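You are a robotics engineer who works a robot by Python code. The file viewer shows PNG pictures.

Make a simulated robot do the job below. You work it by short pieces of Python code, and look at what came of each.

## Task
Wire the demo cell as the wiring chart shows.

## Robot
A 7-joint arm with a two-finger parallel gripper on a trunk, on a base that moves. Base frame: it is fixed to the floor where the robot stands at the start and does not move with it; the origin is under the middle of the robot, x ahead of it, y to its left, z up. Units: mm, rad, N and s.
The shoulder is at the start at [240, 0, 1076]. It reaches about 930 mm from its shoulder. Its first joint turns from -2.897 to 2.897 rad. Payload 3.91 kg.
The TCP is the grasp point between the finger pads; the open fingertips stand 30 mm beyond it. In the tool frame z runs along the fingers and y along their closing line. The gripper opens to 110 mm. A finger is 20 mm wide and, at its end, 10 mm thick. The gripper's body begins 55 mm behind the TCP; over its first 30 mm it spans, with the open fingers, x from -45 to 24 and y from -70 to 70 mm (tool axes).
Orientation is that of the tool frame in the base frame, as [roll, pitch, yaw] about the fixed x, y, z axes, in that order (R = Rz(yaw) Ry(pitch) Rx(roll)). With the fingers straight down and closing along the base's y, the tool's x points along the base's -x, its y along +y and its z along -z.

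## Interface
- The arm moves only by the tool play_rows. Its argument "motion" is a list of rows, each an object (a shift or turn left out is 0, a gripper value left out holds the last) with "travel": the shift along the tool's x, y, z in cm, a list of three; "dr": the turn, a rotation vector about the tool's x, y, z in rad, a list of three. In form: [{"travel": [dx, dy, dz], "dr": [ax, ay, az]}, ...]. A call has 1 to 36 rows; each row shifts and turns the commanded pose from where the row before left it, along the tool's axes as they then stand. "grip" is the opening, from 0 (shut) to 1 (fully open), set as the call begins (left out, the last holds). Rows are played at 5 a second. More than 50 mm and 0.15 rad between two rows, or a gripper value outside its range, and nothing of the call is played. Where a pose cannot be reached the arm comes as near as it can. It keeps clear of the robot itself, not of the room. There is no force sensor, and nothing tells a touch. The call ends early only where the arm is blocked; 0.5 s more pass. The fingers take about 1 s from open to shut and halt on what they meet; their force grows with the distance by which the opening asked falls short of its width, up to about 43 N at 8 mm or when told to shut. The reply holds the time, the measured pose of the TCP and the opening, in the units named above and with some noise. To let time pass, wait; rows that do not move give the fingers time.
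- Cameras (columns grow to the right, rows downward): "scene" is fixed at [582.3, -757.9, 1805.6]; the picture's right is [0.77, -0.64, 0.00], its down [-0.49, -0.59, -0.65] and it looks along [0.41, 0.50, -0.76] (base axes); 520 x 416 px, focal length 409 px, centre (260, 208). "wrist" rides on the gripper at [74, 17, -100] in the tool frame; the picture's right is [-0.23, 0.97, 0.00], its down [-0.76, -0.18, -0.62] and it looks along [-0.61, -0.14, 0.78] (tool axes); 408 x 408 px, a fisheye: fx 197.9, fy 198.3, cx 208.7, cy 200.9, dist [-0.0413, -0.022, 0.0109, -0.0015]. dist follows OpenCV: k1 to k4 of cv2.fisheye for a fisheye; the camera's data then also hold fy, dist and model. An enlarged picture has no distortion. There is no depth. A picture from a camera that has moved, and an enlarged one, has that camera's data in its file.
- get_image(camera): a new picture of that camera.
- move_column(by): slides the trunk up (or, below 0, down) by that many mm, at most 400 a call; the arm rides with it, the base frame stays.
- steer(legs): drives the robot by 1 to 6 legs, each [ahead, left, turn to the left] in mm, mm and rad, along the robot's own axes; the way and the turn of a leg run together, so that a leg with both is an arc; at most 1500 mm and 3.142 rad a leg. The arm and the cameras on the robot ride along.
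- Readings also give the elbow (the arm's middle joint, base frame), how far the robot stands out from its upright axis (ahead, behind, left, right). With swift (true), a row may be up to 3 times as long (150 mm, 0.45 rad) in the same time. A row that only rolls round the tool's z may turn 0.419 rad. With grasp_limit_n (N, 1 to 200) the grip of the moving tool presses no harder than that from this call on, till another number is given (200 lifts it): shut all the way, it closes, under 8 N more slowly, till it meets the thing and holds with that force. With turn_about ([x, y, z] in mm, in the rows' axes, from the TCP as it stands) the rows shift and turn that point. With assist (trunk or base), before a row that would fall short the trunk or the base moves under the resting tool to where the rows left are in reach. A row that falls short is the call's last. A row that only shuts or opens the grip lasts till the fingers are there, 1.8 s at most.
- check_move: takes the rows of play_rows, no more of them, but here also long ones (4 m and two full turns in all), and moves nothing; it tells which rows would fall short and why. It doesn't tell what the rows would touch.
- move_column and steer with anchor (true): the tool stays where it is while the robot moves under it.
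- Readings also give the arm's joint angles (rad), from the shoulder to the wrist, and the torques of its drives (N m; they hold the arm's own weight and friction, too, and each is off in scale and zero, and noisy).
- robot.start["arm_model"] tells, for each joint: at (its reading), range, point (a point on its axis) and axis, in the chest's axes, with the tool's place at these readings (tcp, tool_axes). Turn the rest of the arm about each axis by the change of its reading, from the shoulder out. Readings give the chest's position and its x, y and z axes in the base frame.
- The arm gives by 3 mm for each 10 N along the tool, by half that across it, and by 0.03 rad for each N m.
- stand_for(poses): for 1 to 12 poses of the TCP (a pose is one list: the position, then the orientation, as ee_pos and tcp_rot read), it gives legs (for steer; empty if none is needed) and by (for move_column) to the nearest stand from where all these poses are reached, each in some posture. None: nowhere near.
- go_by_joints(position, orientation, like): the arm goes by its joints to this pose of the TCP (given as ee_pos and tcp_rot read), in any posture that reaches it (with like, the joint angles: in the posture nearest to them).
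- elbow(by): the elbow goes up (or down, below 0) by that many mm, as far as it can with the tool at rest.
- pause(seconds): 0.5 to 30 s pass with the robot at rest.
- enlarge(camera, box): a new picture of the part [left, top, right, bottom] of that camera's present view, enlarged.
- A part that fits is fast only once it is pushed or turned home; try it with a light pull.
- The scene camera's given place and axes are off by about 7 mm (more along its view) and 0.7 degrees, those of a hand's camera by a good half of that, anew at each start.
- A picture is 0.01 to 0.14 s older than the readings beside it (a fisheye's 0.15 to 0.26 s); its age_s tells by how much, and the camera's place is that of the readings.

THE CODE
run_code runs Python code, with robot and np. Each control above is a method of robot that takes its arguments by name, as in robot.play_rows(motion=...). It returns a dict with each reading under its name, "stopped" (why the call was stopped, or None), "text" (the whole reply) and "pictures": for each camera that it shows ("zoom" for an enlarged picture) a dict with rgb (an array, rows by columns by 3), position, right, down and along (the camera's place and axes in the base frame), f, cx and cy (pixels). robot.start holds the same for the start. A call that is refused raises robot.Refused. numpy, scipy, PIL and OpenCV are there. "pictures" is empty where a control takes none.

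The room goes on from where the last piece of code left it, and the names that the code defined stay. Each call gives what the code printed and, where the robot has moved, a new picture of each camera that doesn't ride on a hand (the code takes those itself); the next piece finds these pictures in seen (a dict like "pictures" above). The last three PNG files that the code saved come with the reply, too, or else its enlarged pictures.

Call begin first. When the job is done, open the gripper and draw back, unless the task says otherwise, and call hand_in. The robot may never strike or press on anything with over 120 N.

Request:
begin()

```text
The code runs in /workdir/runs/start0.
time: 0.0
ee_pos: [575.4, 248.4, 1056.8]
tcp_rot: [-3.141, -0.001, 3.141]
grip_width: 110.2
joint angles: [-1.623, 1.695, 1.15, 1.972, -1.864, -1.901, -0.426]
joint torques: [1.11, 15.48, -7.51, -1.3, -0.01, 0.05, -0.1]
elbow: [253.2, 359.3, 1134.4]
trunk travel left (down, up): [-591.0, 91.0]
robot x, y, heading: [1.1, -0.2, 0.001]
stands out: [623.0, 340.0, 424.0, 340.0]
chest position: [139.7, 0.6, 1076.5]
chest axes: [[1.0, 0.0, 0.0], [0.0, 1.0, 0.0], [0.0, 0.0, 1.0]]
at 0 s; pictures: scene
```

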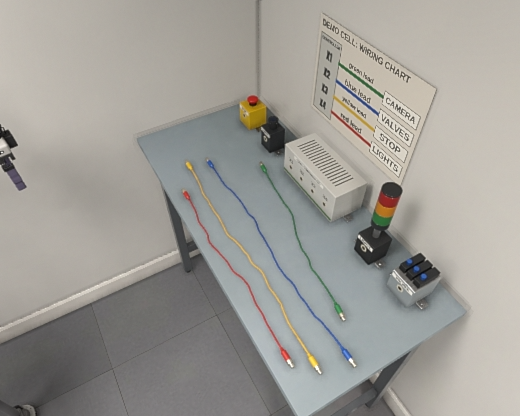

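```python
import json
from PIL import Image
print({k:(v if k!='pictures' else None) for k,v in robot.start.items() if k!='text'})
p=robot.start['pictures']['scene']; print({k:v for k,v in p.items() if k!='rgb'})
r=robot.enlarge(camera='scene',box=[300,5,450,185]); Image.fromarray(r['pictures']['zoom']['rgb']).save('a.png'); print(r['text']); print(r['pictures']['zoom']['rgb'].shape)
r=robot.enlarge(camera='scene',box=[230,85,380,230]); Image.fromarray(r['pictures']['zoom']['rgb']).save('b.png')
r=robot.enlarge(camera='scene',box=[330,175,460,320]); Image.fromarray(r['pictures']['zoom']['rgb']).save('c.png')
```

```text
{'stopped': None, 'time': 0.0, 'ee_pos': [575.4, 248.4, 1056.8], 'tcp_rot': [-3.141, -0.001, 3.141], 'grip_width': 110.2, 'joint angles': [-1.623, 1.695, 1.15, 1.972, -1.864, -1.901, -0.426], 'joint torques': [1.11, 15.48, -7.51, -1.3, -0.01, 0.05, -0.1], 'elbow': [253.2, 359.3, 1134.4], 'trunk travel left (down, up)': [-591.0, 91.0], 'robot x, y, heading': [1.1, -0.2, 0.001], 'stands out': [623.0, 340.0, 424.0, 340.0], 'chest position': [139.7, 0.6, 1076.5], 'chest axes': [[1.0, 0.0, 0.0], [0.0, 1.0, 0.0], [0.0, 0.0, 1.0]], 'pictures': None, 'arm_model': {'at': [-1.62246, 1.69541, 1.14965, 1.9724, -1.86366, -1.90136, -0.42638], 'range': [[-2.86234, 2.86234], [-1.15192, 2.16421], [-2.56563, 2.56563], [0.03491, 2.56563], [-2.86234, 2.86234], [-2.00713, 2.00713], [-3.00197, 3.00197]], 'point': [[100.0, 0.0, 100.0], [100.0, 0.0, 0.0], [94.5, 107.0, 13.4], [113.8, 356.6, 59.1], [224.0, 343.7, 106.1], [434.8, 248.0, 185.6], [434.9, 248.0, 115.6]], 'axis': [[0.0, 0.0, -1.0], [0.9987, 0.0516, 0.0], [-0.0512, 0.9909, 0.1244], [0.4024, 0.1344, -0.9056], [0.8613, -0.3908, 0.3247], [-0.4132, -0.9106, 0.0], [0.0001, -0.0001, -1.0]], 'slides': [False, False, False, False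, False, False, False], 'tcp': [434.9, 248.0, -19.4], 'tool_axes': [[-1.0, -0.0005, -0.0001], [-0.0005, 1.0, -0.0001], [0.0001, -0.0001, -1.0]]}}
{'position': array([ 582.3, -757.9, 1805.6]), 'right': array([ 0.7716, -0.6361,  0.    ]), 'down': array([-0.4851, -0.5884, -0.6469]), 'along': array([ 0.4115,  0.4992, -0.7625]), 'f': 408.6, 'cx': 260.0, 'cy': 208.0, 'age_s': 0.068}
2.31 times; it has an f, cx and cy of its own
(416, 520, 3)
at 0 s; pictures: a.png, b.png, c.png
```

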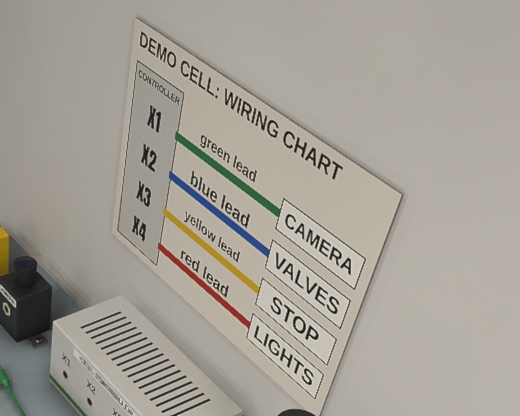

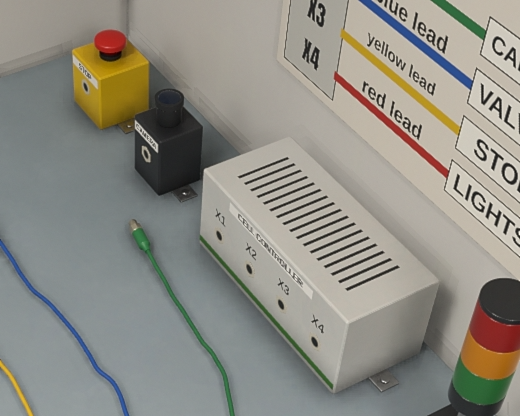

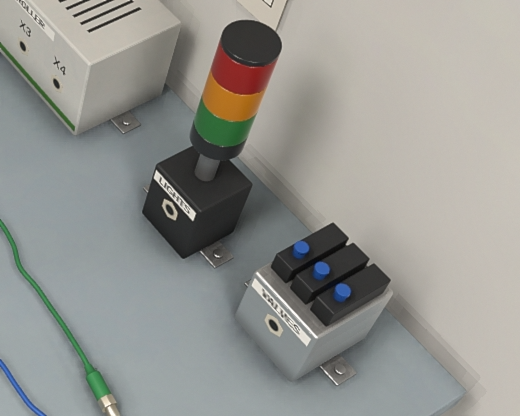

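```python
r=robot.enlarge(camera='scene',box=[270,295,370,385]); Image.fromarray(r['pictures']['zoom']['rgb']).save('a.png')
r=robot.enlarge(camera='scene',box=[175,140,285,220]); Image.fromarray(r['pictures']['zoom']['rgb']).save('b.png')
r=robot.get_image(camera='wrist'); Image.fromarray(r['pictures']['wrist']['rgb']).save('c.png'); print(r['text']); print({k:v for k,v in r['pictures']['wrist'].items() if k!='rgb'})
```

```text
taken
{'position': array([ 500.7,  266.3, 1157.4]), 'right': array([0.2266, 0.974 , 0.0017]), 'down': array([ 0.7612, -0.1782,  0.6235]), 'along': array([ 0.6076, -0.1401, -0.7818]), 'f': 197.9, 'cx': 208.7, 'cy': 200.9, 'fy': 198.3, 'dist': array([-0.0413, -0.022 ,  0.0109, -0.0015]), 'model': 'fisheye', 'age_s': 0.171}
at 0 s; pictures: a.png, b.png, c.png
```

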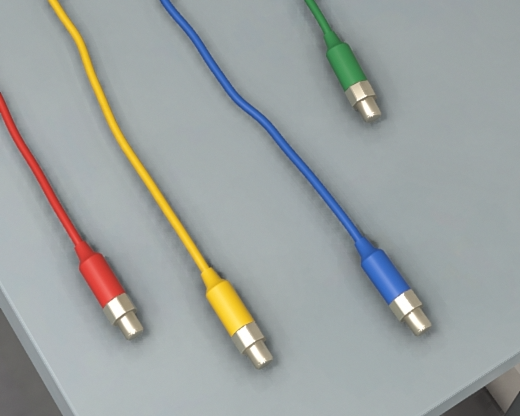

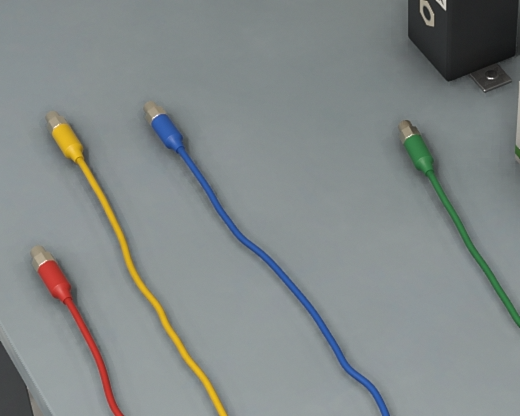

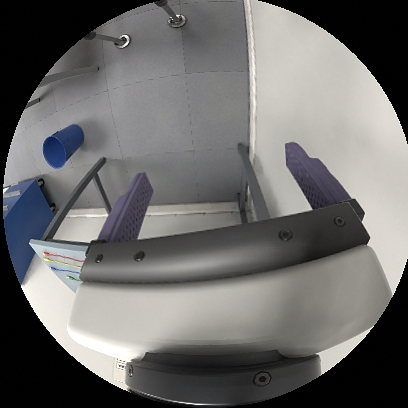

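```python
import cv2
from scipy.spatial.transform import Rotation as Rot
np.set_printoptions(precision=3,suppress=True,linewidth=150)
def ray(p,u,v):
    if p.get('model')=='fisheye':
        K=np.array([[p['f'],0,p['cx']],[0,p['fy'],p['cy']],[0,0,1]])
        xd=(u-p['cx'])/p['f']; yd=(v-p['cy'])/p['fy']; td=np.hypot(xd,yd); k=p['dist']; t=td
        for i in range(30):
            t=t-(t*(1+k[0]*t**2+k[1]*t**4+k[2]*t**6+k[3]*t**8)-td)/(1+3*k[0]*t**2+5*k[1]*t**4+7*k[2]*t**6+9*k[3]*t**8)
        c=np.array([np.sin(t)*xd/max(td,1e-9),np.sin(t)*yd/max(td,1e-9),np.cos(t)])
    else:
        c=np.array([(u-p['cx'])/p['f'],(v-p['cy'])/p['f'],1.])
    d=c[0]*np.array(p['right'])+c[1]*np.array(p['down'])+c[2]*np.array(p['along'])
    return d/np.linalg.norm(d)
def hit(p,u,v,z=None,x=None):
    d=ray(p,u,v); o=np.array(p['position'])
    t=(z-o[2])/d[2] if z is not None else (x-o[0])/d[0]
    return o+t*d
def proj(p,P):
    q=np.array(P,float)-p['position']; c=np.array([q@p['right'],q@p['down'],q@p['along']])
    if p.get('model')=='fisheye':
        r=np.hypot(c[0],c[1]); t=np.arctan2(r,c[2]); k=p['dist']
        td=t*(1+k[0]*t**2+k[1]*t**4+k[2]*t**6+k[3]*t**8)
        return np.array([p['cx']+p['f']*td*c[0]/r,p['cy']+p['fy']*td*c[1]/r])
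    return np.array([p['cx']+p['f']*c[0]/c[2],p['cy']+p['f']*c[1]/c[2]])
S=robot.start['pictures']['scene']
print('leg foot',hit(S,188,270,0), 'wall base',hit(S,0,348,0),hit(S,195,263,0),hit(S,385,400,0))
for z in (700,750,800,850,900):
    print(z,[hit(S,u,v,z) for u,v in [(137,139),(260,100),(467,310),(296,415)]])
W=r['pictures']['wrist']
for z in (700,750,800,850,900): print(z,hit(W,29,241,z))
print('bucket',hit(W,70,138,0),'legs',hit(W,108,212,0),hit(W,243,200,0),hit(W,122,42,0),hit(W,177,20,0))
Image.fromarray(cv2.resize(S['rgb'],None,fx=2,fy=2,interpolation=cv2.INTER_CUBIC)).save('a.png')
Image.fromarray(cv2.resize(W['rgb'][::-1,::-1],None,fx=2.5,fy=2.5,interpolation=cv2.INTER_CUBIC)).save('b.png')
```

```text
leg foot [1005.929  337.23    -0.   ] wall base [131.528 530.701   0.   ] [1057.211  349.779   -0.   ] [1292.709 -710.3      0.   ]
700 [array([1024.273,  579.206,  700.   ]), array([1591.094,  465.848,  700.   ]), array([1397.514, -721.928,  700.   ]), array([ 819.323, -610.786,  700.   ])]
750 [array([1004.285,  518.736,  750.   ]), array([1545.472,  410.505,  750.   ]), array([1360.646, -723.555,  750.   ]), array([ 808.604, -617.439,  750.   ])]
800 [array([984.297, 458.266, 800.   ]), array([1499.85 ,  355.162,  800.   ]), array([1323.779, -725.182,  800.   ]), array([ 797.885, -624.093,  800.   ])]
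850 [array([964.309, 397.796, 850.   ]), array([1454.228,  299.819,  850.   ]), array([1286.911, -726.809,  850.   ]), array([ 787.165, -630.746,  850.   ])]
900 [array([944.321, 337.327, 900.   ]), array([1408.606,  244.475,  900.   ]), array([1250.044, -728.436,  900.   ]), array([ 776.446, -637.399,  900.   ])]
700 [  912.954 -1006.171   700.   ]
750 [ 867.889 -867.073  750.   ]
800 [ 822.824 -727.975  800.   ]
850 [ 777.759 -588.876  850.   ]
900 [ 732.694 -449.778  900.   ]
bucket [ 586.13  -807.361    0.   ] legs [1320.036 -828.235    0.   ] [1450.728  312.728    0.   ] [ 128.62  -166.047    0.   ] [118.025 177.52    0.   ]
at 0 s; pictures: a.png, b.png
```

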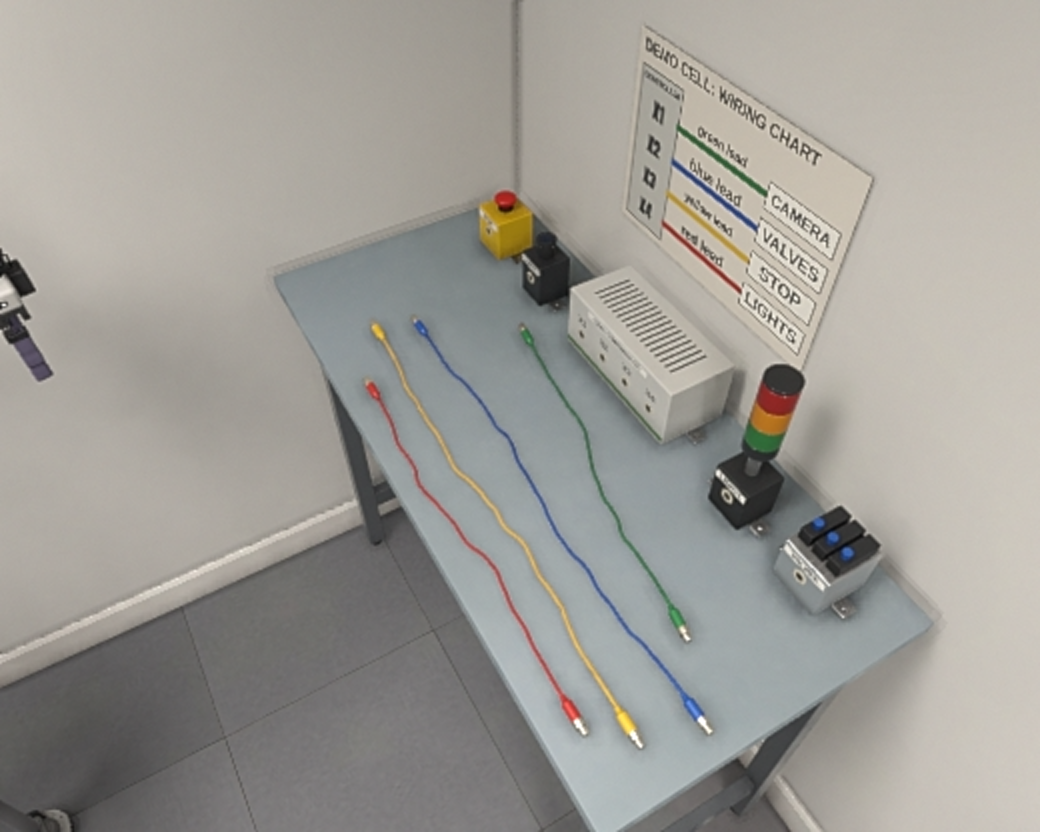

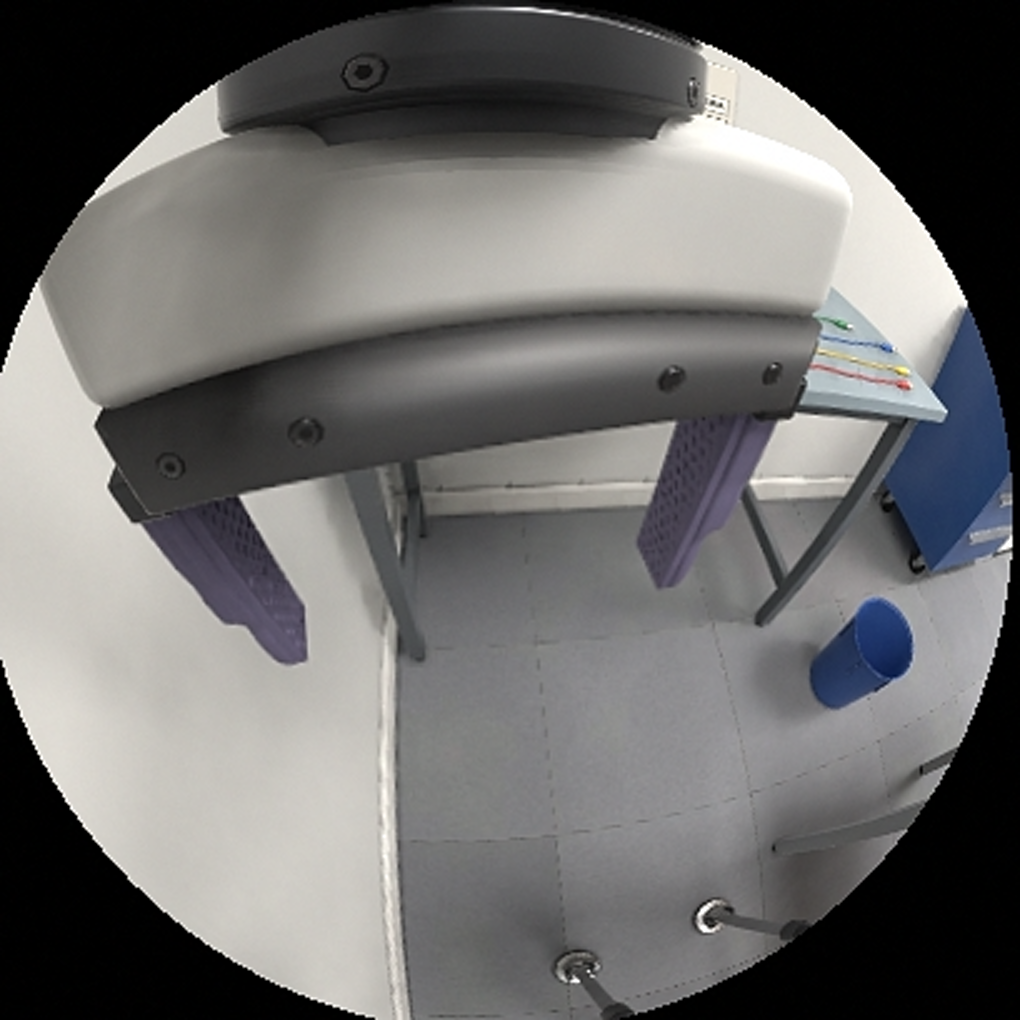

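```python
def tri(obs):
    A=np.zeros((3,3));b=np.zeros(3)
    for p,u,v in obs:
        d=ray(p,u,v);M=np.eye(3)-np.outer(d,d);A+=M;b+=M@p['position']
    X=np.linalg.solve(A,b)
    return X,[np.round(proj(p,X)-[u,v],1) for p,u,v in obs]
for (a,b),(c,d) in [((903,385),(572,712)),((900,371),(627,724)),((886,347),(695,712)),((840,325),(677,617))]:
    print(tri([(W,407-(a-.75)/2.5,407-(b-.75)/2.5),(S,c/2,d/2)]))
th=np.radians(-11); U=np.array([np.cos(th),np.sin(th),0]); V=np.array([-np.sin(th),np.cos(th),0]); Z=np.array([0,0,1.])
def T(P): return np.array([P@U,P@V,P[2]])
zt=830
for n,(u,v,dz) in dict(c1=(276,281,0),c2=(932,622,0),c3=(590,831,0),ctlL=(569,340,0),ctlR=(662,444,0),X1=(581,334,40),X4=(648,408,40),stop=(490,226,40),cam=(531,277,40),lights=(727,496,40),valves=(799,577,40),gL=(526,335,8),gR=(677,617,8),bL=(420,326,8),bR=(695,712,8),yL=(378,331,8),yR=(627,724,8),rL=(373,391,8),rR=(572,712,8)).items():
    print(n,T(hit(S,u/2,v/2,zt+dz)))
```

```text
(array([ 857.732, -521.308,  847.877]), [array([-0.2, -0.3]), array([ 0.4, -0.7])])
(array([ 899.374, -571.727,  845.087]), [array([-0.3, -0.4]), array([ 0.5, -1. ])])
(array([ 971.399, -612.49 ,  846.691]), [array([-0.4, -0.6]), array([ 0.6, -1.3])])
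(array([1039.974, -516.498,  846.602]), [array([0.1, 0.1]), array([-0.1,  0.2])])
c1 [874.563 589.892 830.   ]
c2 [1411.897 -465.234  830.   ]
c3 [ 894.304 -465.339  830.   ]
ctlL [1265.213  203.714  830.   ]
ctlR [1274.375  -57.618  830.   ]
X1 [1267.18   172.078  870.   ]
X4 [1272.872  -13.77   870.   ]
stop [1268.069  501.104  870.   ]
cam [1264.579  336.637  870.   ]
lights [1277.766 -200.013  870.   ]
valves [1280.784 -345.231  870.   ]
gL [1202.816  242.026  838.   ]
gR [1123.589 -305.259  838.   ]
bL [1053.881  348.015  838.   ]
bR [1070.58  -415.799  838.   ]
yL [985.998 370.857 838.   ]
yR [ 991.784 -389.131  838.   ]
rL [926.931 246.371 838.   ]
rR [ 942.185 -346.081  838.   ]
at 0 s; pictures: none, as the robot has not moved
```

```python
r=robot.steer(legs=[[0,0,-0.1745],[400,0,0]]); print(r['text'])
r=robot.move_column(by=60); print(r['text'])
```

```text
time: 6.6
ee_pos: [790.2, 107.5, 1056.5]
tcp_rot: [3.141, -0.001, 2.96]
grip_width: 110.2
joint angles: [-1.623, 1.695, 1.15, 1.972, -1.864, -1.901, -0.426]
joint torques: [1.11, 15.66, -7.52, -1.42, -0.03, 0.04, -0.11]
elbow: [500.4, 271.0, 1135.3]
trunk travel left (down, up): [-591.0, 91.0]
robot x, y, heading: [178.2, -34.3, -0.183]
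stands out: [623.0, 340.0, 424.0, 340.0]
chest position: [318.6, -56.7, 1076.7]
chest axes: [[0.9835, -0.1811, 0.0], [0.1811, 0.9835, 0.0], [0.0, 0.0, 1.0]]
stopped in leg 2: the robot was blocked (the scanner: something stands in the base's way); the commanded pose is now the measured one
time: 7.9
ee_pos: [790.8, 106.7, 1116.6]
tcp_rot: [3.141, -0.001, 2.96]
grip_width: 110.2
joint angles: [-1.623, 1.698, 1.148, 1.97, -1.868, -1.901, -0.426]
joint torques: [1.71, 15.89, -7.68, -1.54, -0.1, -0.04, -0.11]
elbow: [497.0, 271.9, 1194.8]
trunk travel left (down, up): [-651.0, 31.0]
robot x, y, heading: [178.2, -34.2, -0.183]
stands out: [623.0, 340.0, 424.0, 340.0]
chest position: [317.7, -57.4, 1135.0]
chest axes: [[0.9835, -0.1811, -0.0002], [0.1811, 0.9835, -0.0001], [0.0002, 0.0, 1.0]]
at 8 s; pictures: scene
```

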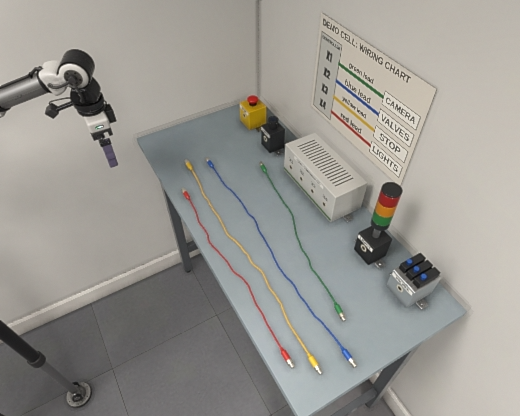

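```python
def wr(name='w.png',s=2.5):
    r=robot.get_image(camera='wrist'); p=r['pictures']['wrist']
    if name: Image.fromarray(cv2.resize(p['rgb'][::-1,::-1],None,fx=s,fy=s,interpolation=cv2.INTER_CUBIC)).save(name)
    return p
W=wr('a.png')
r=robot.enlarge(camera='scene',box=[0,216,250,416]); Image.fromarray(r['pictures']['zoom']['rgb']).save('b.png')
r=robot.enlarge(camera='scene',box=[0,40,170,180]); Image.fromarray(r['pictures']['zoom']['rgb']).save('c.png')
print(hit(S,78,393,0),hit(S,25,410,0))
```

```text
[322.553 125.105   0.   ] [128.371 199.955  -0.   ]
at 8 s; pictures: a.png, b.png, c.png
```

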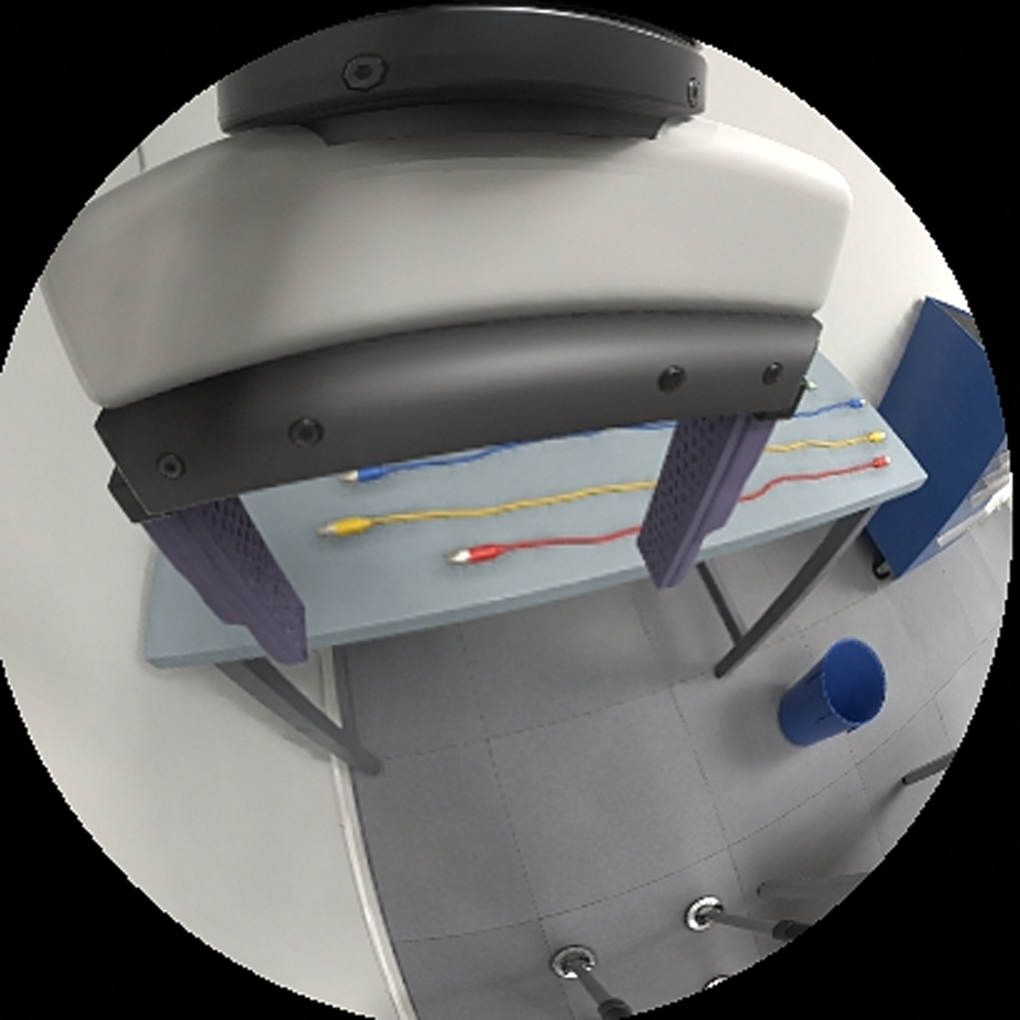

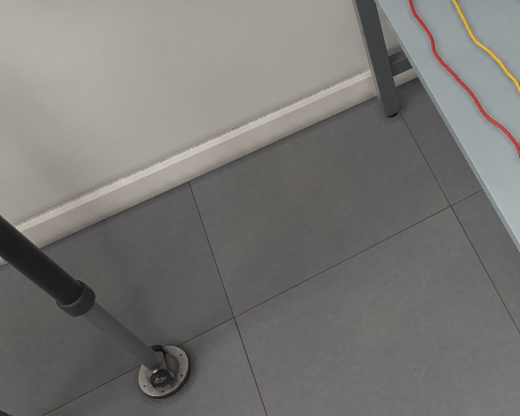

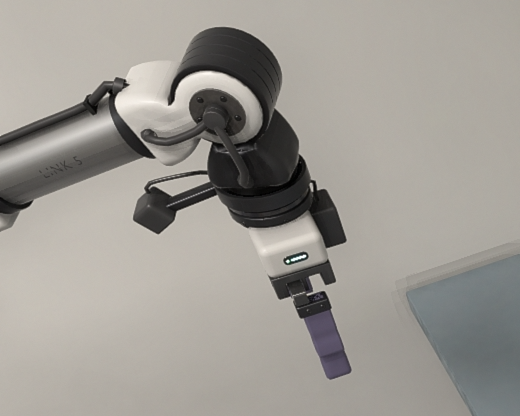

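```python
def wpx(a,b,s=2.5): return 407-(a-(s-1)/2)/s,407-(b-(s-1)/2)/s
th=np.radians(-10); U=np.array([np.cos(th),np.sin(th),0]); V=np.array([-np.sin(th),np.cos(th),0])
for n,(a,b) in dict(tri1=(760,890),tri2=(905,780),bin=(800,730),legR=(720,673),legL=(378,768),foot1=(573,962),foot2=(705,912),skirt=(410,1000),skirt2=(360,850)).items():
    P=hit(W,*wpx(a,b),0); print(n,P,T(P))
print(T(np.array([178.2,-34.2,0])),T(S['position']))
r=robot.enlarge(camera='wrist',box=[30,0,170,140]); Image.fromarray(r['pictures']['zoom']['rgb'][::-1,::-1]).resize((816,816)).save('a.png')
```

```text
tri1 [ 225.086 -378.55     0.   ] [ 287.401 -333.713    0.   ]
tri2 [  121.48  -1006.126     0.   ] [ 294.346 -969.746    0.   ]
bin [ 561.641 -727.069    0.   ] [ 679.363 -618.495    0.   ]
legR [ 854.732 -595.648    0.   ] [ 945.18  -438.176    0.   ]
legL [1005.162  334.222    0.   ] [931.854 503.689   0.   ]
foot1 [331.406 116.327   0.   ] [306.171 172.107   0.   ]
foot2 [ 274.146 -222.16     0.   ] [ 308.559 -171.18     0.   ]
skirt [364.173 517.324   0.   ] [268.808 572.702   0.   ]
skirt2 [811.495 455.951   0.   ] [719.992 589.939   0.   ]
[181.432  -2.736   0.   ] [ 705.062 -645.27  1805.6  ]
at 8 s; pictures: a.png
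```

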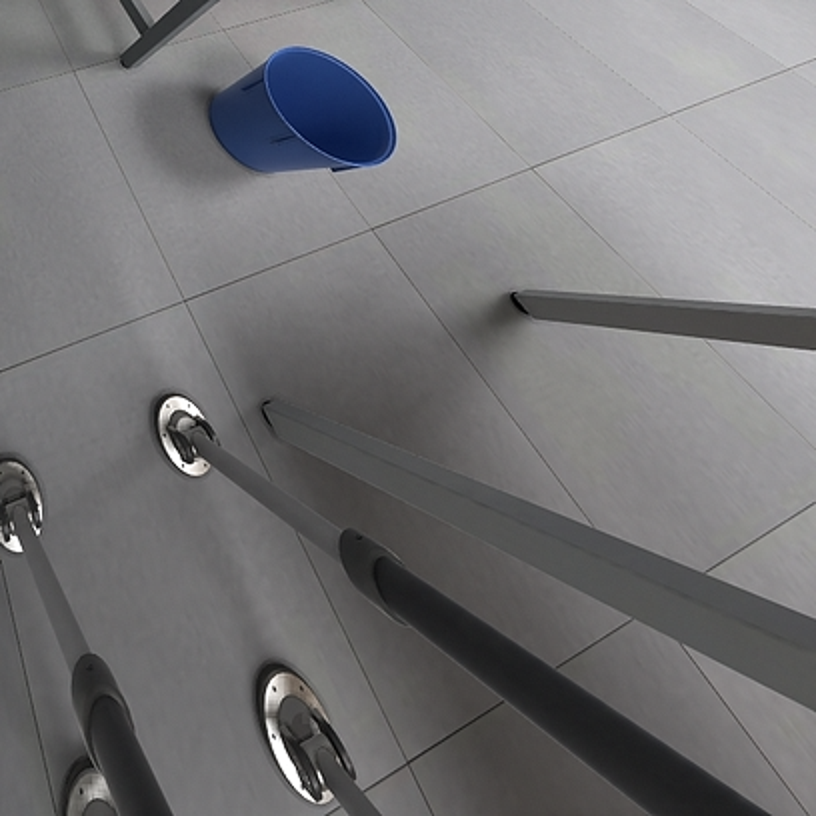

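```python
r=robot.steer(legs=[[-10,65,0.008],[240,0,0]]); print(r['text'])
```

```text
time: 10.8
ee_pos: [1025.3, 133.9, 1117.5]
tcp_rot: [-3.14, -0.002, 2.966]
grip_width: 110.2
joint angles: [-1.621, 1.7, 1.148, 1.97, -1.868, -1.902, -0.426]
joint torques: [1.17, 15.41, -7.58, -1.45, -0.06, 0.01, -0.09]
elbow: [728.1, 295.7, 1199.3]
trunk travel left (down, up): [-650.0, 33.0]
robot x, y, heading: [417.0, -8.6, -0.168]
stands out: [624.0, 340.0, 424.0, 340.0]
chest position: [553.9, -34.1, 1133.8]
chest axes: [[0.9848, -0.1735, -0.0006], [0.1735, 0.9848, 0.0], [0.0006, -0.0001, 1.0]]
at 11 s; pictures: scene
```

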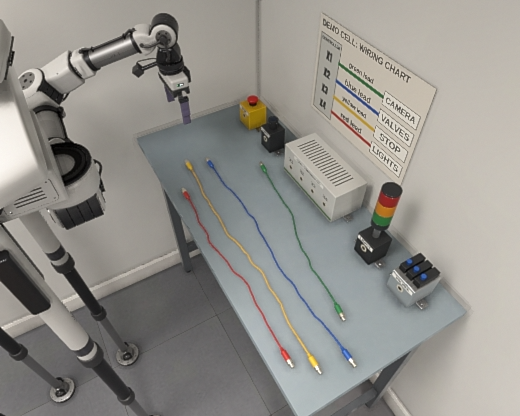

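```python
B=np.stack([U,V,Z],1)   # table->base
def fromT(q): return B@np.array(q,float)
def ori(psi,tilt,roll=0):
    psi=np.radians(psi);a=np.radians(tilt)
    d=np.cos(psi)*U+np.sin(psi)*V
    z=np.sin(a)*d-np.cos(a)*Z; x=-np.cos(a)*d-np.sin(a)*Z
    R=np.stack([x,np.cross(z,x),z],1)
    if roll: R=Rot.from_rotvec(d*np.radians(roll)).as_matrix()@R
    return R
def pose(r): return np.array(r['ee_pos'],float),Rot.from_euler('xyz',r['tcp_rot']).as_matrix()
class St: pass
st=St(); st.p,st.R=pose(r); st.last=r
def rows_to(p0,R0,p1,R1,step=35,astep=0.11):
    rv=Rot.from_matrix(R0.T@R1).as_rotvec()
    n=int(max(1,np.ceil(np.linalg.norm(p1-p0)/step),np.ceil(np.linalg.norm(rv)/astep)))
    rows=[];R=R0.copy()
    for i in range(n):
        rows.append({'travel':(R.T@(p1-p0)/n/10).tolist(),'dr':(rv/n).tolist()})
        R=R@Rot.from_rotvec(rv/n).as_matrix()
    return rows
def show(r):
    p,R=pose(r)
    print('t=%.1f'%r['time'],'T',T(p).round(1),'err',(B.T@(p-st.p)).round(1),'rerr',(B.T@Rot.from_matrix(R@st.R.T).as_rotvec()).round(3),'g',r['grip_width'],'elb',T(np.array(r['elbow'])).round(0),'q',np.round(r['joint angles'],2),('STOP '+str(r['stopped'])) if r['stopped'] else '')
def plan(wps,step=35,astep=0.11):
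    rows=[];p,R=st.p,st.R
    for q,R1 in wps:
        p1=fromT(q) if q is not None else p; R1=R if R1 is None else R1
        rows+=rows_to(p,R,p1,R1,step,astep);p,R=p1,R1
    return rows,p,R
def path(wps,step=35,astep=0.11,quiet=False,**kw):
    rows,p,R=plan(wps,step,astep)
    for i in range(0,len(rows),36):
        r=robot.play_rows(motion=rows[i:i+36],**kw); st.last=r
        if r['stopped']:
            st.p,st.R=p,R; show(r); print(r['text']); st.p,st.R=pose(r); raise RuntimeError('stopped')
    st.p,st.R=p,R
    if not quiet: show(r)
    return r
def go(q,R=None,**kw): return path([(q,R)],**kw)
def chk(wps):
    rows,p,R=plan(wps,150,0.4); r=robot.check_move(motion=rows[:36]); print(r['text'])
chk([([1120,80,1000],ori(0,30))])
r=go([1120,80,1000],ori(0,30)); print(r['text'])
W=wr('a.png')
```

```text
every row is in reach
t=13.1 T [1123.1   82.8 1000.5] err [3.1 2.8 0.5] rerr [ 0.002 -0.004 -0.005] g 110.2 elb [ 815.  381. 1173.] q [-1.19  1.68  1.48  2.26 -1.24 -1.32 -1.13] 
time: 13.1
ee_pos: [1120.4, -113.5, 1000.5]
tcp_rot: [3.139, 0.528, 2.961]
grip_width: 110.2
joint angles: [-1.19, 1.684, 1.482, 2.257, -1.243, -1.325, -1.127]
joint torques: [0.85, 13.57, -7.92, -0.46, 0.49, 0.38, -0.06]
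elbow: [868.6, 233.7, 1173.1]
joints allow a turn about the tool's z of: [4.189, -2.269]
trunk travel left (down, up): [-650.0, 33.0]
robot x, y, heading: [417.5, -8.6, -0.168]
stands out: [735.0, 340.0, 386.0, 340.0]
chest position: [555.0, -33.6, 1130.0]
chest axes: [[0.9848, -0.1734, 0.0002], [0.1734, 0.9848, -0.0001], [-0.0001, 0.0001, 1.0]]
at 13 s; pictures: scene, a.png
```

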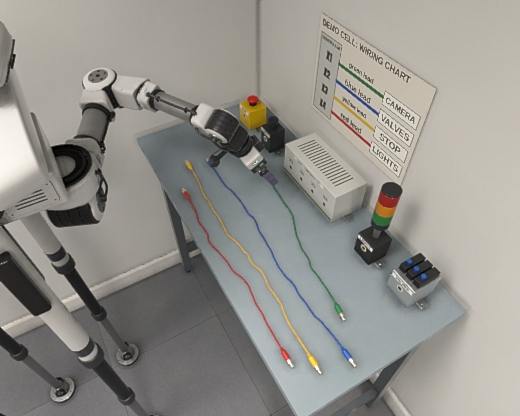

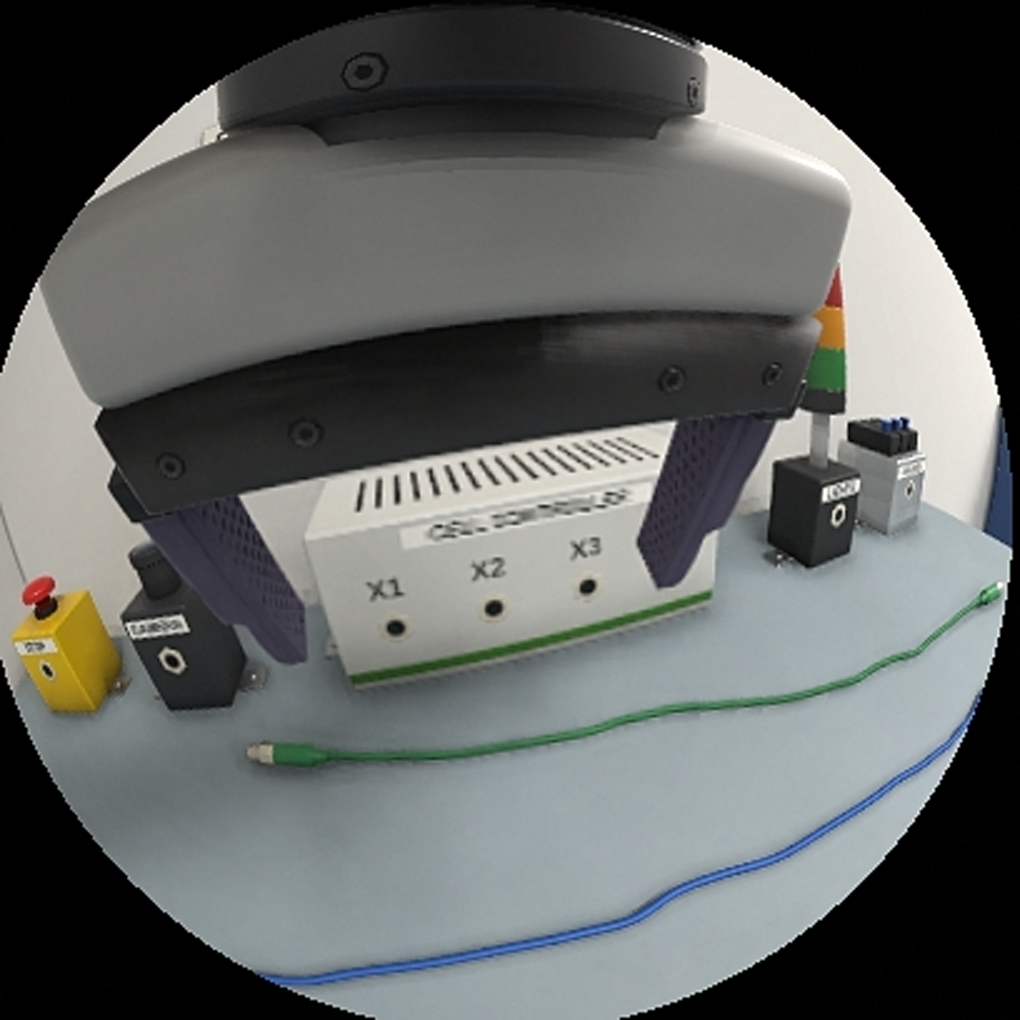

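```python
r=robot.pause(seconds=0.5); show(r); st.p,st.R=pose(r); st.last=r
def camnow(r=None):
    p,R=pose(r or st.last)
    c=dict(W); c.pop('rgb',None)
    c['position']=p+R@cam_t; c['right'],c['down'],c['along']=(R@cam_R).T
    return c
W=wr(None)
p0,R0=pose(r)
cam_t=R0.T@(W['position']-p0); cam_R=R0.T@np.stack([W['right'],W['down'],W['along']],1); print(cam_t,cam_R)
def zoom(uv,half=34,name=None,s=2):
    u,v=uv; u=min(max(u,half),408-half); v=min(max(v,half),408-half)
    r=robot.enlarge(camera='wrist',box=[int(round(u-half)),int(round(v-half)),int(round(u+half)),int(round(v+half))]); p=r['pictures']['zoom']
    if name: Image.fromarray(cv2.resize(p['rgb'][::-1,::-1],None,fx=s,fy=s,interpolation=cv2.INTER_CUBIC)).save(name)
    return p
z1=zoom(wpx(445,615),34,'a.png'); print({k:v for k,v in z1.items() if k!='rgb'},z1['rgb'].shape)
z2=zoom(wpx(285,753),34,'b.png')
z3=zoom(wpx(172,660),34,'c.png')
```

```text
t=13.6 T [1123.1   82.8 1000.3] err [3.1 2.8 0.3] rerr [ 0.002 -0.004 -0.005] g 110.2 elb [ 819.  380. 1174.] q [-1.19  1.68  1.48  2.26 -1.24 -1.32 -1.13] 
[  73.91    17.842 -100.943] [[-0.227 -0.762 -0.606]
 [ 0.974 -0.178 -0.141]
 [-0.    -0.623  0.783]]
{'position': array([1010.7,  -75.6, 1050.3]), 'right': array([0.367, 0.923, 0.117]), 'down': array([ 0.307, -0.239,  0.921]), 'along': array([ 0.878, -0.302, -0.371]), 'f': 1083.3, 'cx': 81.1, 'cy': 439.8, 'age_s': 0.186} (408, 408, 3)
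at 14 s; pictures: scene, a.png, b.png, c.png
```

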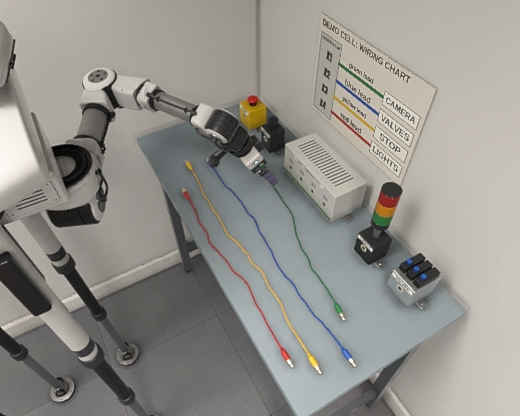

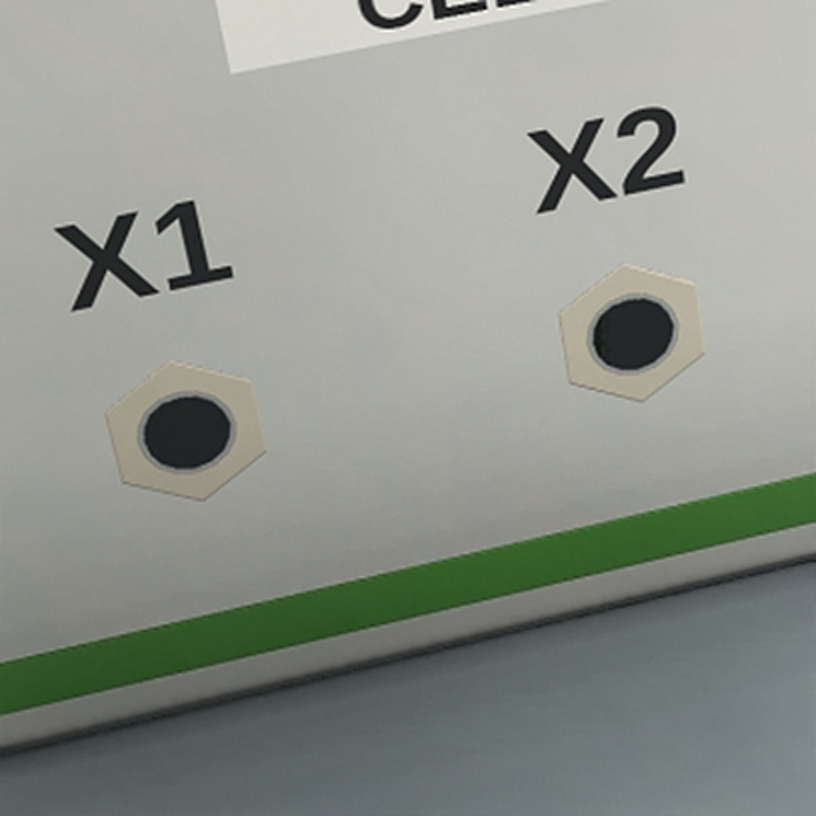

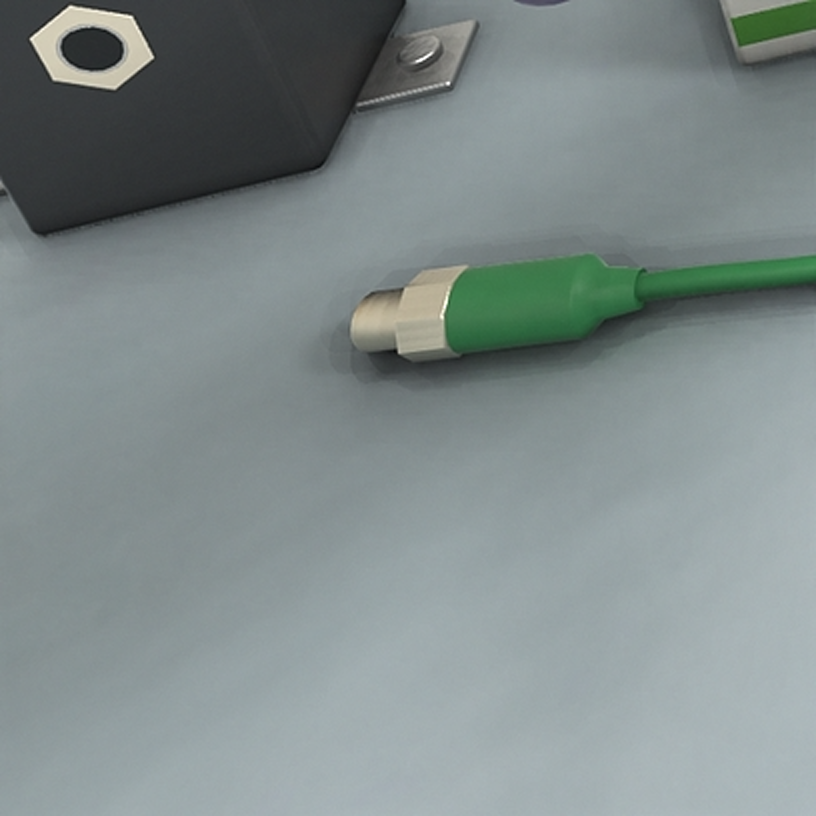

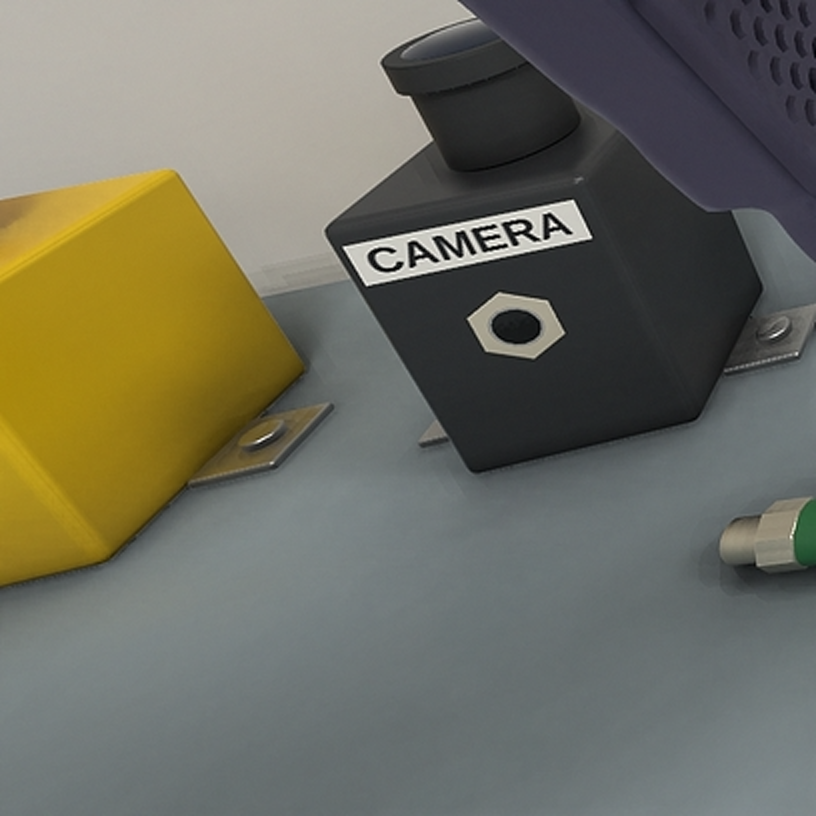

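```python
sock={}
for n,(a,b),(c,d) in [('X1',(396,627),(581,334)),('X2',(493,608),(602,357)),('X3',(588,586),(625,382)),('CAMERA',(172,660),(531,277)),('STOP',(47,670),(490,226)),('LIGHTS',(838,515),(727,496)),('VALVES',(910,489),(799,577))]:
    X,e=tri([(W,*wpx(a,b)),(S,c/2,d/2)]); sock[n]=T(X); print(n,T(X),e)
sock['X4']=2*sock['X3']-sock['X2']
ps=[];cs=[]
for i in range(6):
    r=robot.pause(seconds=0.5); p=wr(None); ps.append(r['ee_pos']+r['tcp_rot']); cs.append(list(p['position'])+list(p['along']))
print(np.array(ps),np.array(cs))
print(robot.get_image(camera='wrist').keys())
```

```text
X1 [1255.745  129.88   893.189] [array([0.1, 0.1]), array([-0. ,  0.1])]
X2 [1257.313   70.994  892.282] [array([0.1, 0.1]), array([-0.,  0.])]
X3 [1259.063    9.872  891.679] [array([0. , 0.1]), array([-0.,  0.])]
CAMERA [1256.867  291.045  891.816] [array([0.4, 0.2]), array([0.1, 0.2])]
STOP [1270.265  463.746  881.33 ] [array([ 0.5, -0. ]), array([0.3, 0.1])]
LIGHTS [1261.893 -231.446  890.751] [array([-0.1, -0.2]), array([ 0.1, -0.2])]
VALVES [1262.348 -373.61   891.607] [array([-0.2, -0.2]), array([ 0.2, -0.3])]
[[1120.4   -113.4   1000.3      3.139    0.528    2.961]
 [1120.4   -113.4   1000.3      3.139    0.528    2.961]
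 [1120.4   -113.4   1000.3      3.139    0.528    2.961]
 [1120.4   -113.4   1000.3      3.139    0.528    2.961]
 [1120.4   -113.4   1000.3      3.139    0.528    2.961]
 [1120.4   -113.4   1000.3      3.139    0.528    2.961]] [[1010.7    -75.6   1050.4      0.878   -0.302   -0.371]
 [1010.7    -75.6   1050.4      0.878   -0.302   -0.371]
 [1010.7    -75.6   1050.4      0.878   -0.302   -0.371]
 [1010.7    -75.6   1050.4      0.878   -0.302   -0.371]
 [1010.7    -75.6   1050.4      0.878   -0.302   -0.371]
 [1010.7    -75.6   1050.4      0.878   -0.302   -0.371]]
dict_keys(['stopped', 'text', 'taken', 'pictures'])
at 17 s; pictures: scene
```

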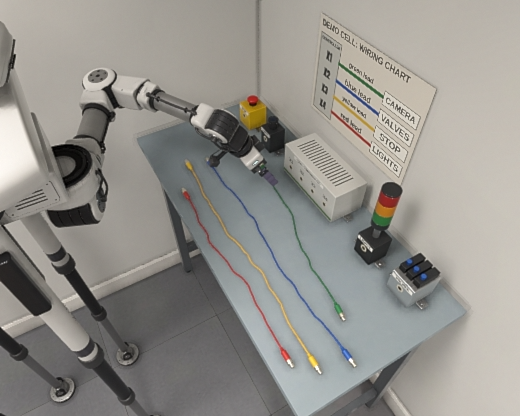

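```python
def find_hole(p,guess,rad_px):
    g=cv2.cvtColor(p['rgb'],cv2.COLOR_RGB2GRAY).astype(np.float32)
    s=4; G=cv2.resize(cv2.GaussianBlur(g,(0,0),0.7),None,fx=s,fy=s,interpolation=cv2.INTER_CUBIC)
    best=None
    for thr in (75,):
        m=(G<thr).astype(np.uint8)
        cs,_=cv2.findContours(m,cv2.RETR_LIST,cv2.CHAIN_APPROX_NONE)
        for c in cs:
            if len(c)<30: continue
            (x,y),(a,b),an=cv2.fitEllipse(c); A=cv2.contourArea(c)
            if abs(A/(np.pi*a*b/4)-1)>0.02: continue
            M=max(a,b)/s/2
            if not(0.6*rad_px<M<1.6*rad_px): continue
            if not m[int(np.clip(y,0,m.shape[0]-1)),int(np.clip(x,0,m.shape[1]-1))]: continue
            per=cv2.arcLength(c,True); 
            if per>1.12*np.pi*np.sqrt((a*a+b*b)/2): continue
            uv=np.array([(x+.5)/s,(y+.5)/s]); d=np.linalg.norm(uv-guess)
            if d<rad_px*4 and (best is None or d<best[0]): best=(d,uv,a/s,b/s)
    return best
def visible(P):
    p,R=pose(st.last); q=R.T@(P-p); c=cam_t; d=q-c
    uv=proj(camnow(),P)
    return np.hypot(uv[0]-204,uv[1]-204)<185 and uv[1]<270
OBS=[]; tiles=[]
def observe(names):
    r=st.last
    for n in names:
        P=fromT(sock[n])
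        if not visible(P): continue
        z=zoom(proj(camnow(),P),34); g=proj(z,P); dep=(P-z['position'])@z['along']
        b=find_hole(z,g,6*z['f']/dep)
        im=z['rgb'].copy()
        if b is not None:
            OBS.append(dict(n=n,uv=b[1],cam={k:v for k,v in z.items() if k!='rgb'},pose=pose(r),ab=b[2:],img=z['rgb']))
            cv2.drawMarker(im,tuple(int(x) for x in b[1]),(255,0,0),cv2.MARKER_CROSS,10,1)
        tiles.append(cv2.resize(im[::-1,::-1],(204,204),interpolation=cv2.INTER_AREA))
        print('  ',n,None if b is None else (b[1]-g).round(1),end='')
    print()
def sheet(name,cols=6):
    t=tiles+[np.zeros_like(tiles[0])]*(-len(tiles)%cols)
    Image.fromarray(np.vstack([np.hstack(t[i:i+cols]) for i in range(0,len(t),cols)])).save(name); tiles.clear()
X=['X1','X2','X3','X4']
observe(X+['CAMERA','LIGHTS'])
for q,R in [([1170,100,950],ori(0,35)),([1160,30,960],ori(-35,35)),([1150,-30,960],ori(0,35)),([1150,40,960],ori(35,35)),([1170,70,990],ori(0,15))]:
    go(q,R); st.last=robot.pause(seconds=0.5); observe(X)
sheet('a.png')
```

```text
X1 [4.1 2.6]   X2 [1.7 4.2]   X3 [5.5 3.5]   X4 None   CAMERA [1.3 0.8]   LIGHTS [4.2 2.7]
t=17.8 T [1165.6   98.   947.7] err [-4.4 -2.  -2.3] rerr [0.001 0.002 0.003] g 110.2 elb [ 827.  380. 1143.] q [-1.17  1.59  1.64  2.17 -1.   -1.2  -1.12] 
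   X1 [ 9.7 -1.8]   X2 [8.4 1.2]   X3 None   X4 [10.8  0.5]
t=20.1 T [1158.2   28.4  961. ] err [-1.8 -1.6  1. ] rerr [-0.001  0.002  0.012] g 110.2 elb [ 832.  374. 1143.] q [-1.14  1.57  1.62  2.13 -1.29 -0.98 -0.47] 
   X1 [1.3 5.5]   X2 None   X3 [10.3  6.2]   X4 [12.5  4.9]
t=22.3 T [1147.9  -30.6  959.1] err [-2.1 -0.6 -0.9] rerr [-0.003  0.003  0.006] g 110.2 elb [ 913.  312. 1138.] q [-0.85  1.52  1.64  2.19 -0.89 -1.42 -1.4 ] 
Traceback (most recent call last):
  File "code12", line 46, in <module>
    go(q,R); st.last=robot.pause(seconds=0.5); observe(X)
                                               ~~~~~~~^^^
  File "code12", line 32, in observe
    b=find_hole(z,g,6*z['f']/dep)
  File "code12", line 12, in find_hole
    if abs(A/(np.pi*a*b/4)-1)>0.02: continue
           ~^^~~~~~~~~~~~~
ZeroDivisionError: float division by zero
at 23 s; pictures: scene, 057_zoom.png, 058_zoom.png, 061_zoom.png
```

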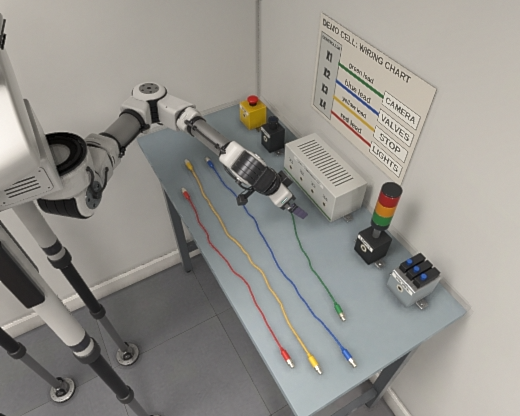

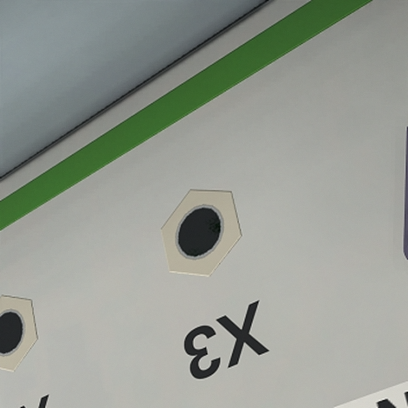

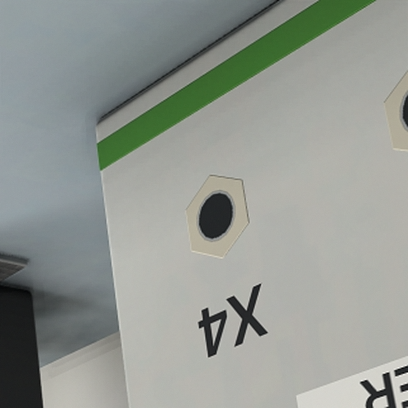

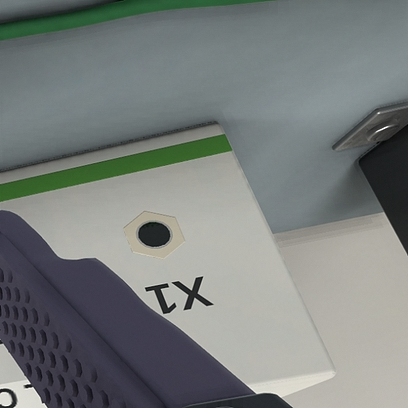

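```python
def find_hole(p,guess,rad_px):
    g=cv2.cvtColor(p['rgb'],cv2.COLOR_RGB2GRAY).astype(np.float32)
    s=4; G=cv2.resize(cv2.GaussianBlur(g,(0,0),0.7),None,fx=s,fy=s,interpolation=cv2.INTER_CUBIC)
    best=None
    for thr in (75,60):
        m=(G<thr).astype(np.uint8)
        cs,_=cv2.findContours(m,cv2.RETR_LIST,cv2.CHAIN_APPROX_NONE)
        for c in cs:
            if len(c)<60: continue
            (x,y),(a,b),an=cv2.fitEllipse(c); A=cv2.contourArea(c)
            if not(a*b>1) or abs(A/(np.pi*a*b/4)-1)>0.02: continue
            M=max(a,b)/s/2
            if not(0.6*rad_px<M<1.6*rad_px): continue
            if not m[int(np.clip(y,0,m.shape[0]-1)),int(np.clip(x,0,m.shape[1]-1))]: continue
            per=cv2.arcLength(c,True); 
            if per>1.15*np.pi*np.sqrt((a*a+b*b)/2): continue
            uv=np.array([(x+.5)/s,(y+.5)/s]); d=np.linalg.norm(uv-guess)
            if d<rad_px*4 and (best is None or d<best[0]): best=(d,uv,a/s,b/s)
        if best: break
    return best
observe(X+['LIGHTS'])
for q,R,nn in [([1150,40,960],ori(35,35),X+['CAMERA']),([1170,70,990],ori(0,15),X),([1150,230,960],ori(20,35),['X1','CAMERA','STOP']),([1170,320,950],ori(0,35),['CAMERA','STOP']),([1170,420,950],ori(15,35),['CAMERA','STOP'])]:
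    go(q,R); st.last=robot.pause(seconds=0.5); observe(nn)
sheet('a.png',7)
W=wr('b.png')
```

```text
X1 [1.5 1.5]   X2 None   X3 [9.7 3.1]   X4 [14.6  2.3]   LIGHTS [10.   2.8]
t=24.3 T [1148.6   37.5  961. ] err [-1.4 -2.5  1. ] rerr [-0.   -0.    0.01] g 110.2 elb [ 917.  305. 1129.] q [-0.84  1.49  1.61  2.12 -0.89 -1.77 -1.85] 
   X1 [ 3.5 -9.6]   X2 [ 0.8 -8.4]   X3 None   X4 [ 4.5 -5.6]   CAMERA None
t=26.7 T [1169.6   68.8  989.5] err [-0.4 -1.2 -0.5] rerr [0.003 0.002 0.005] g 110.2 elb [ 882.  341. 1137.] q [-0.97  1.49  1.45  1.94 -1.33 -1.57 -0.95] 
   X1 [ 4.9 -3.7]   X2 [ 1.3 -3.1]   X3 [ 3.9 -5.2]   X4 None
t=28.5 T [1147.8  227.9  959.2] err [-2.2 -2.1 -0.8] rerr [-0.001 -0.002  0.005] g 110.2 elb [ 751.  404. 1091.] q [-1.39  1.4   1.55  2.14 -0.88 -1.4  -1.12] 
   X1 [ 5.6 -1. ]   CAMERA [ 1.7 -1.2]   STOP None
t=30.3 T [1165.2  315.8  949.5] err [-4.8 -4.2 -0.5] rerr [-0.003 -0.003  0.004] g 110.2 elb [ 700.  415. 1089.] q [-1.53  1.38  1.53  1.92 -1.16 -1.1  -0.42] 
   CAMERA [2.6 8.1]   STOP [-41.7  21. ]
t=31.9 T [1166.1  417.5  951.5] err [-3.9 -2.5  1.5] rerr [-0.001  0.003  0.002] g 110.2 elb [ 695.  414. 1089.] q [-1.55  1.4   1.5   1.74 -1.14 -1.13 -0.49] 
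   CAMERA [-1.2  0.1]   STOP [-81.7  18.9]
at 32 s; pictures: scene, a.png, b.png
```

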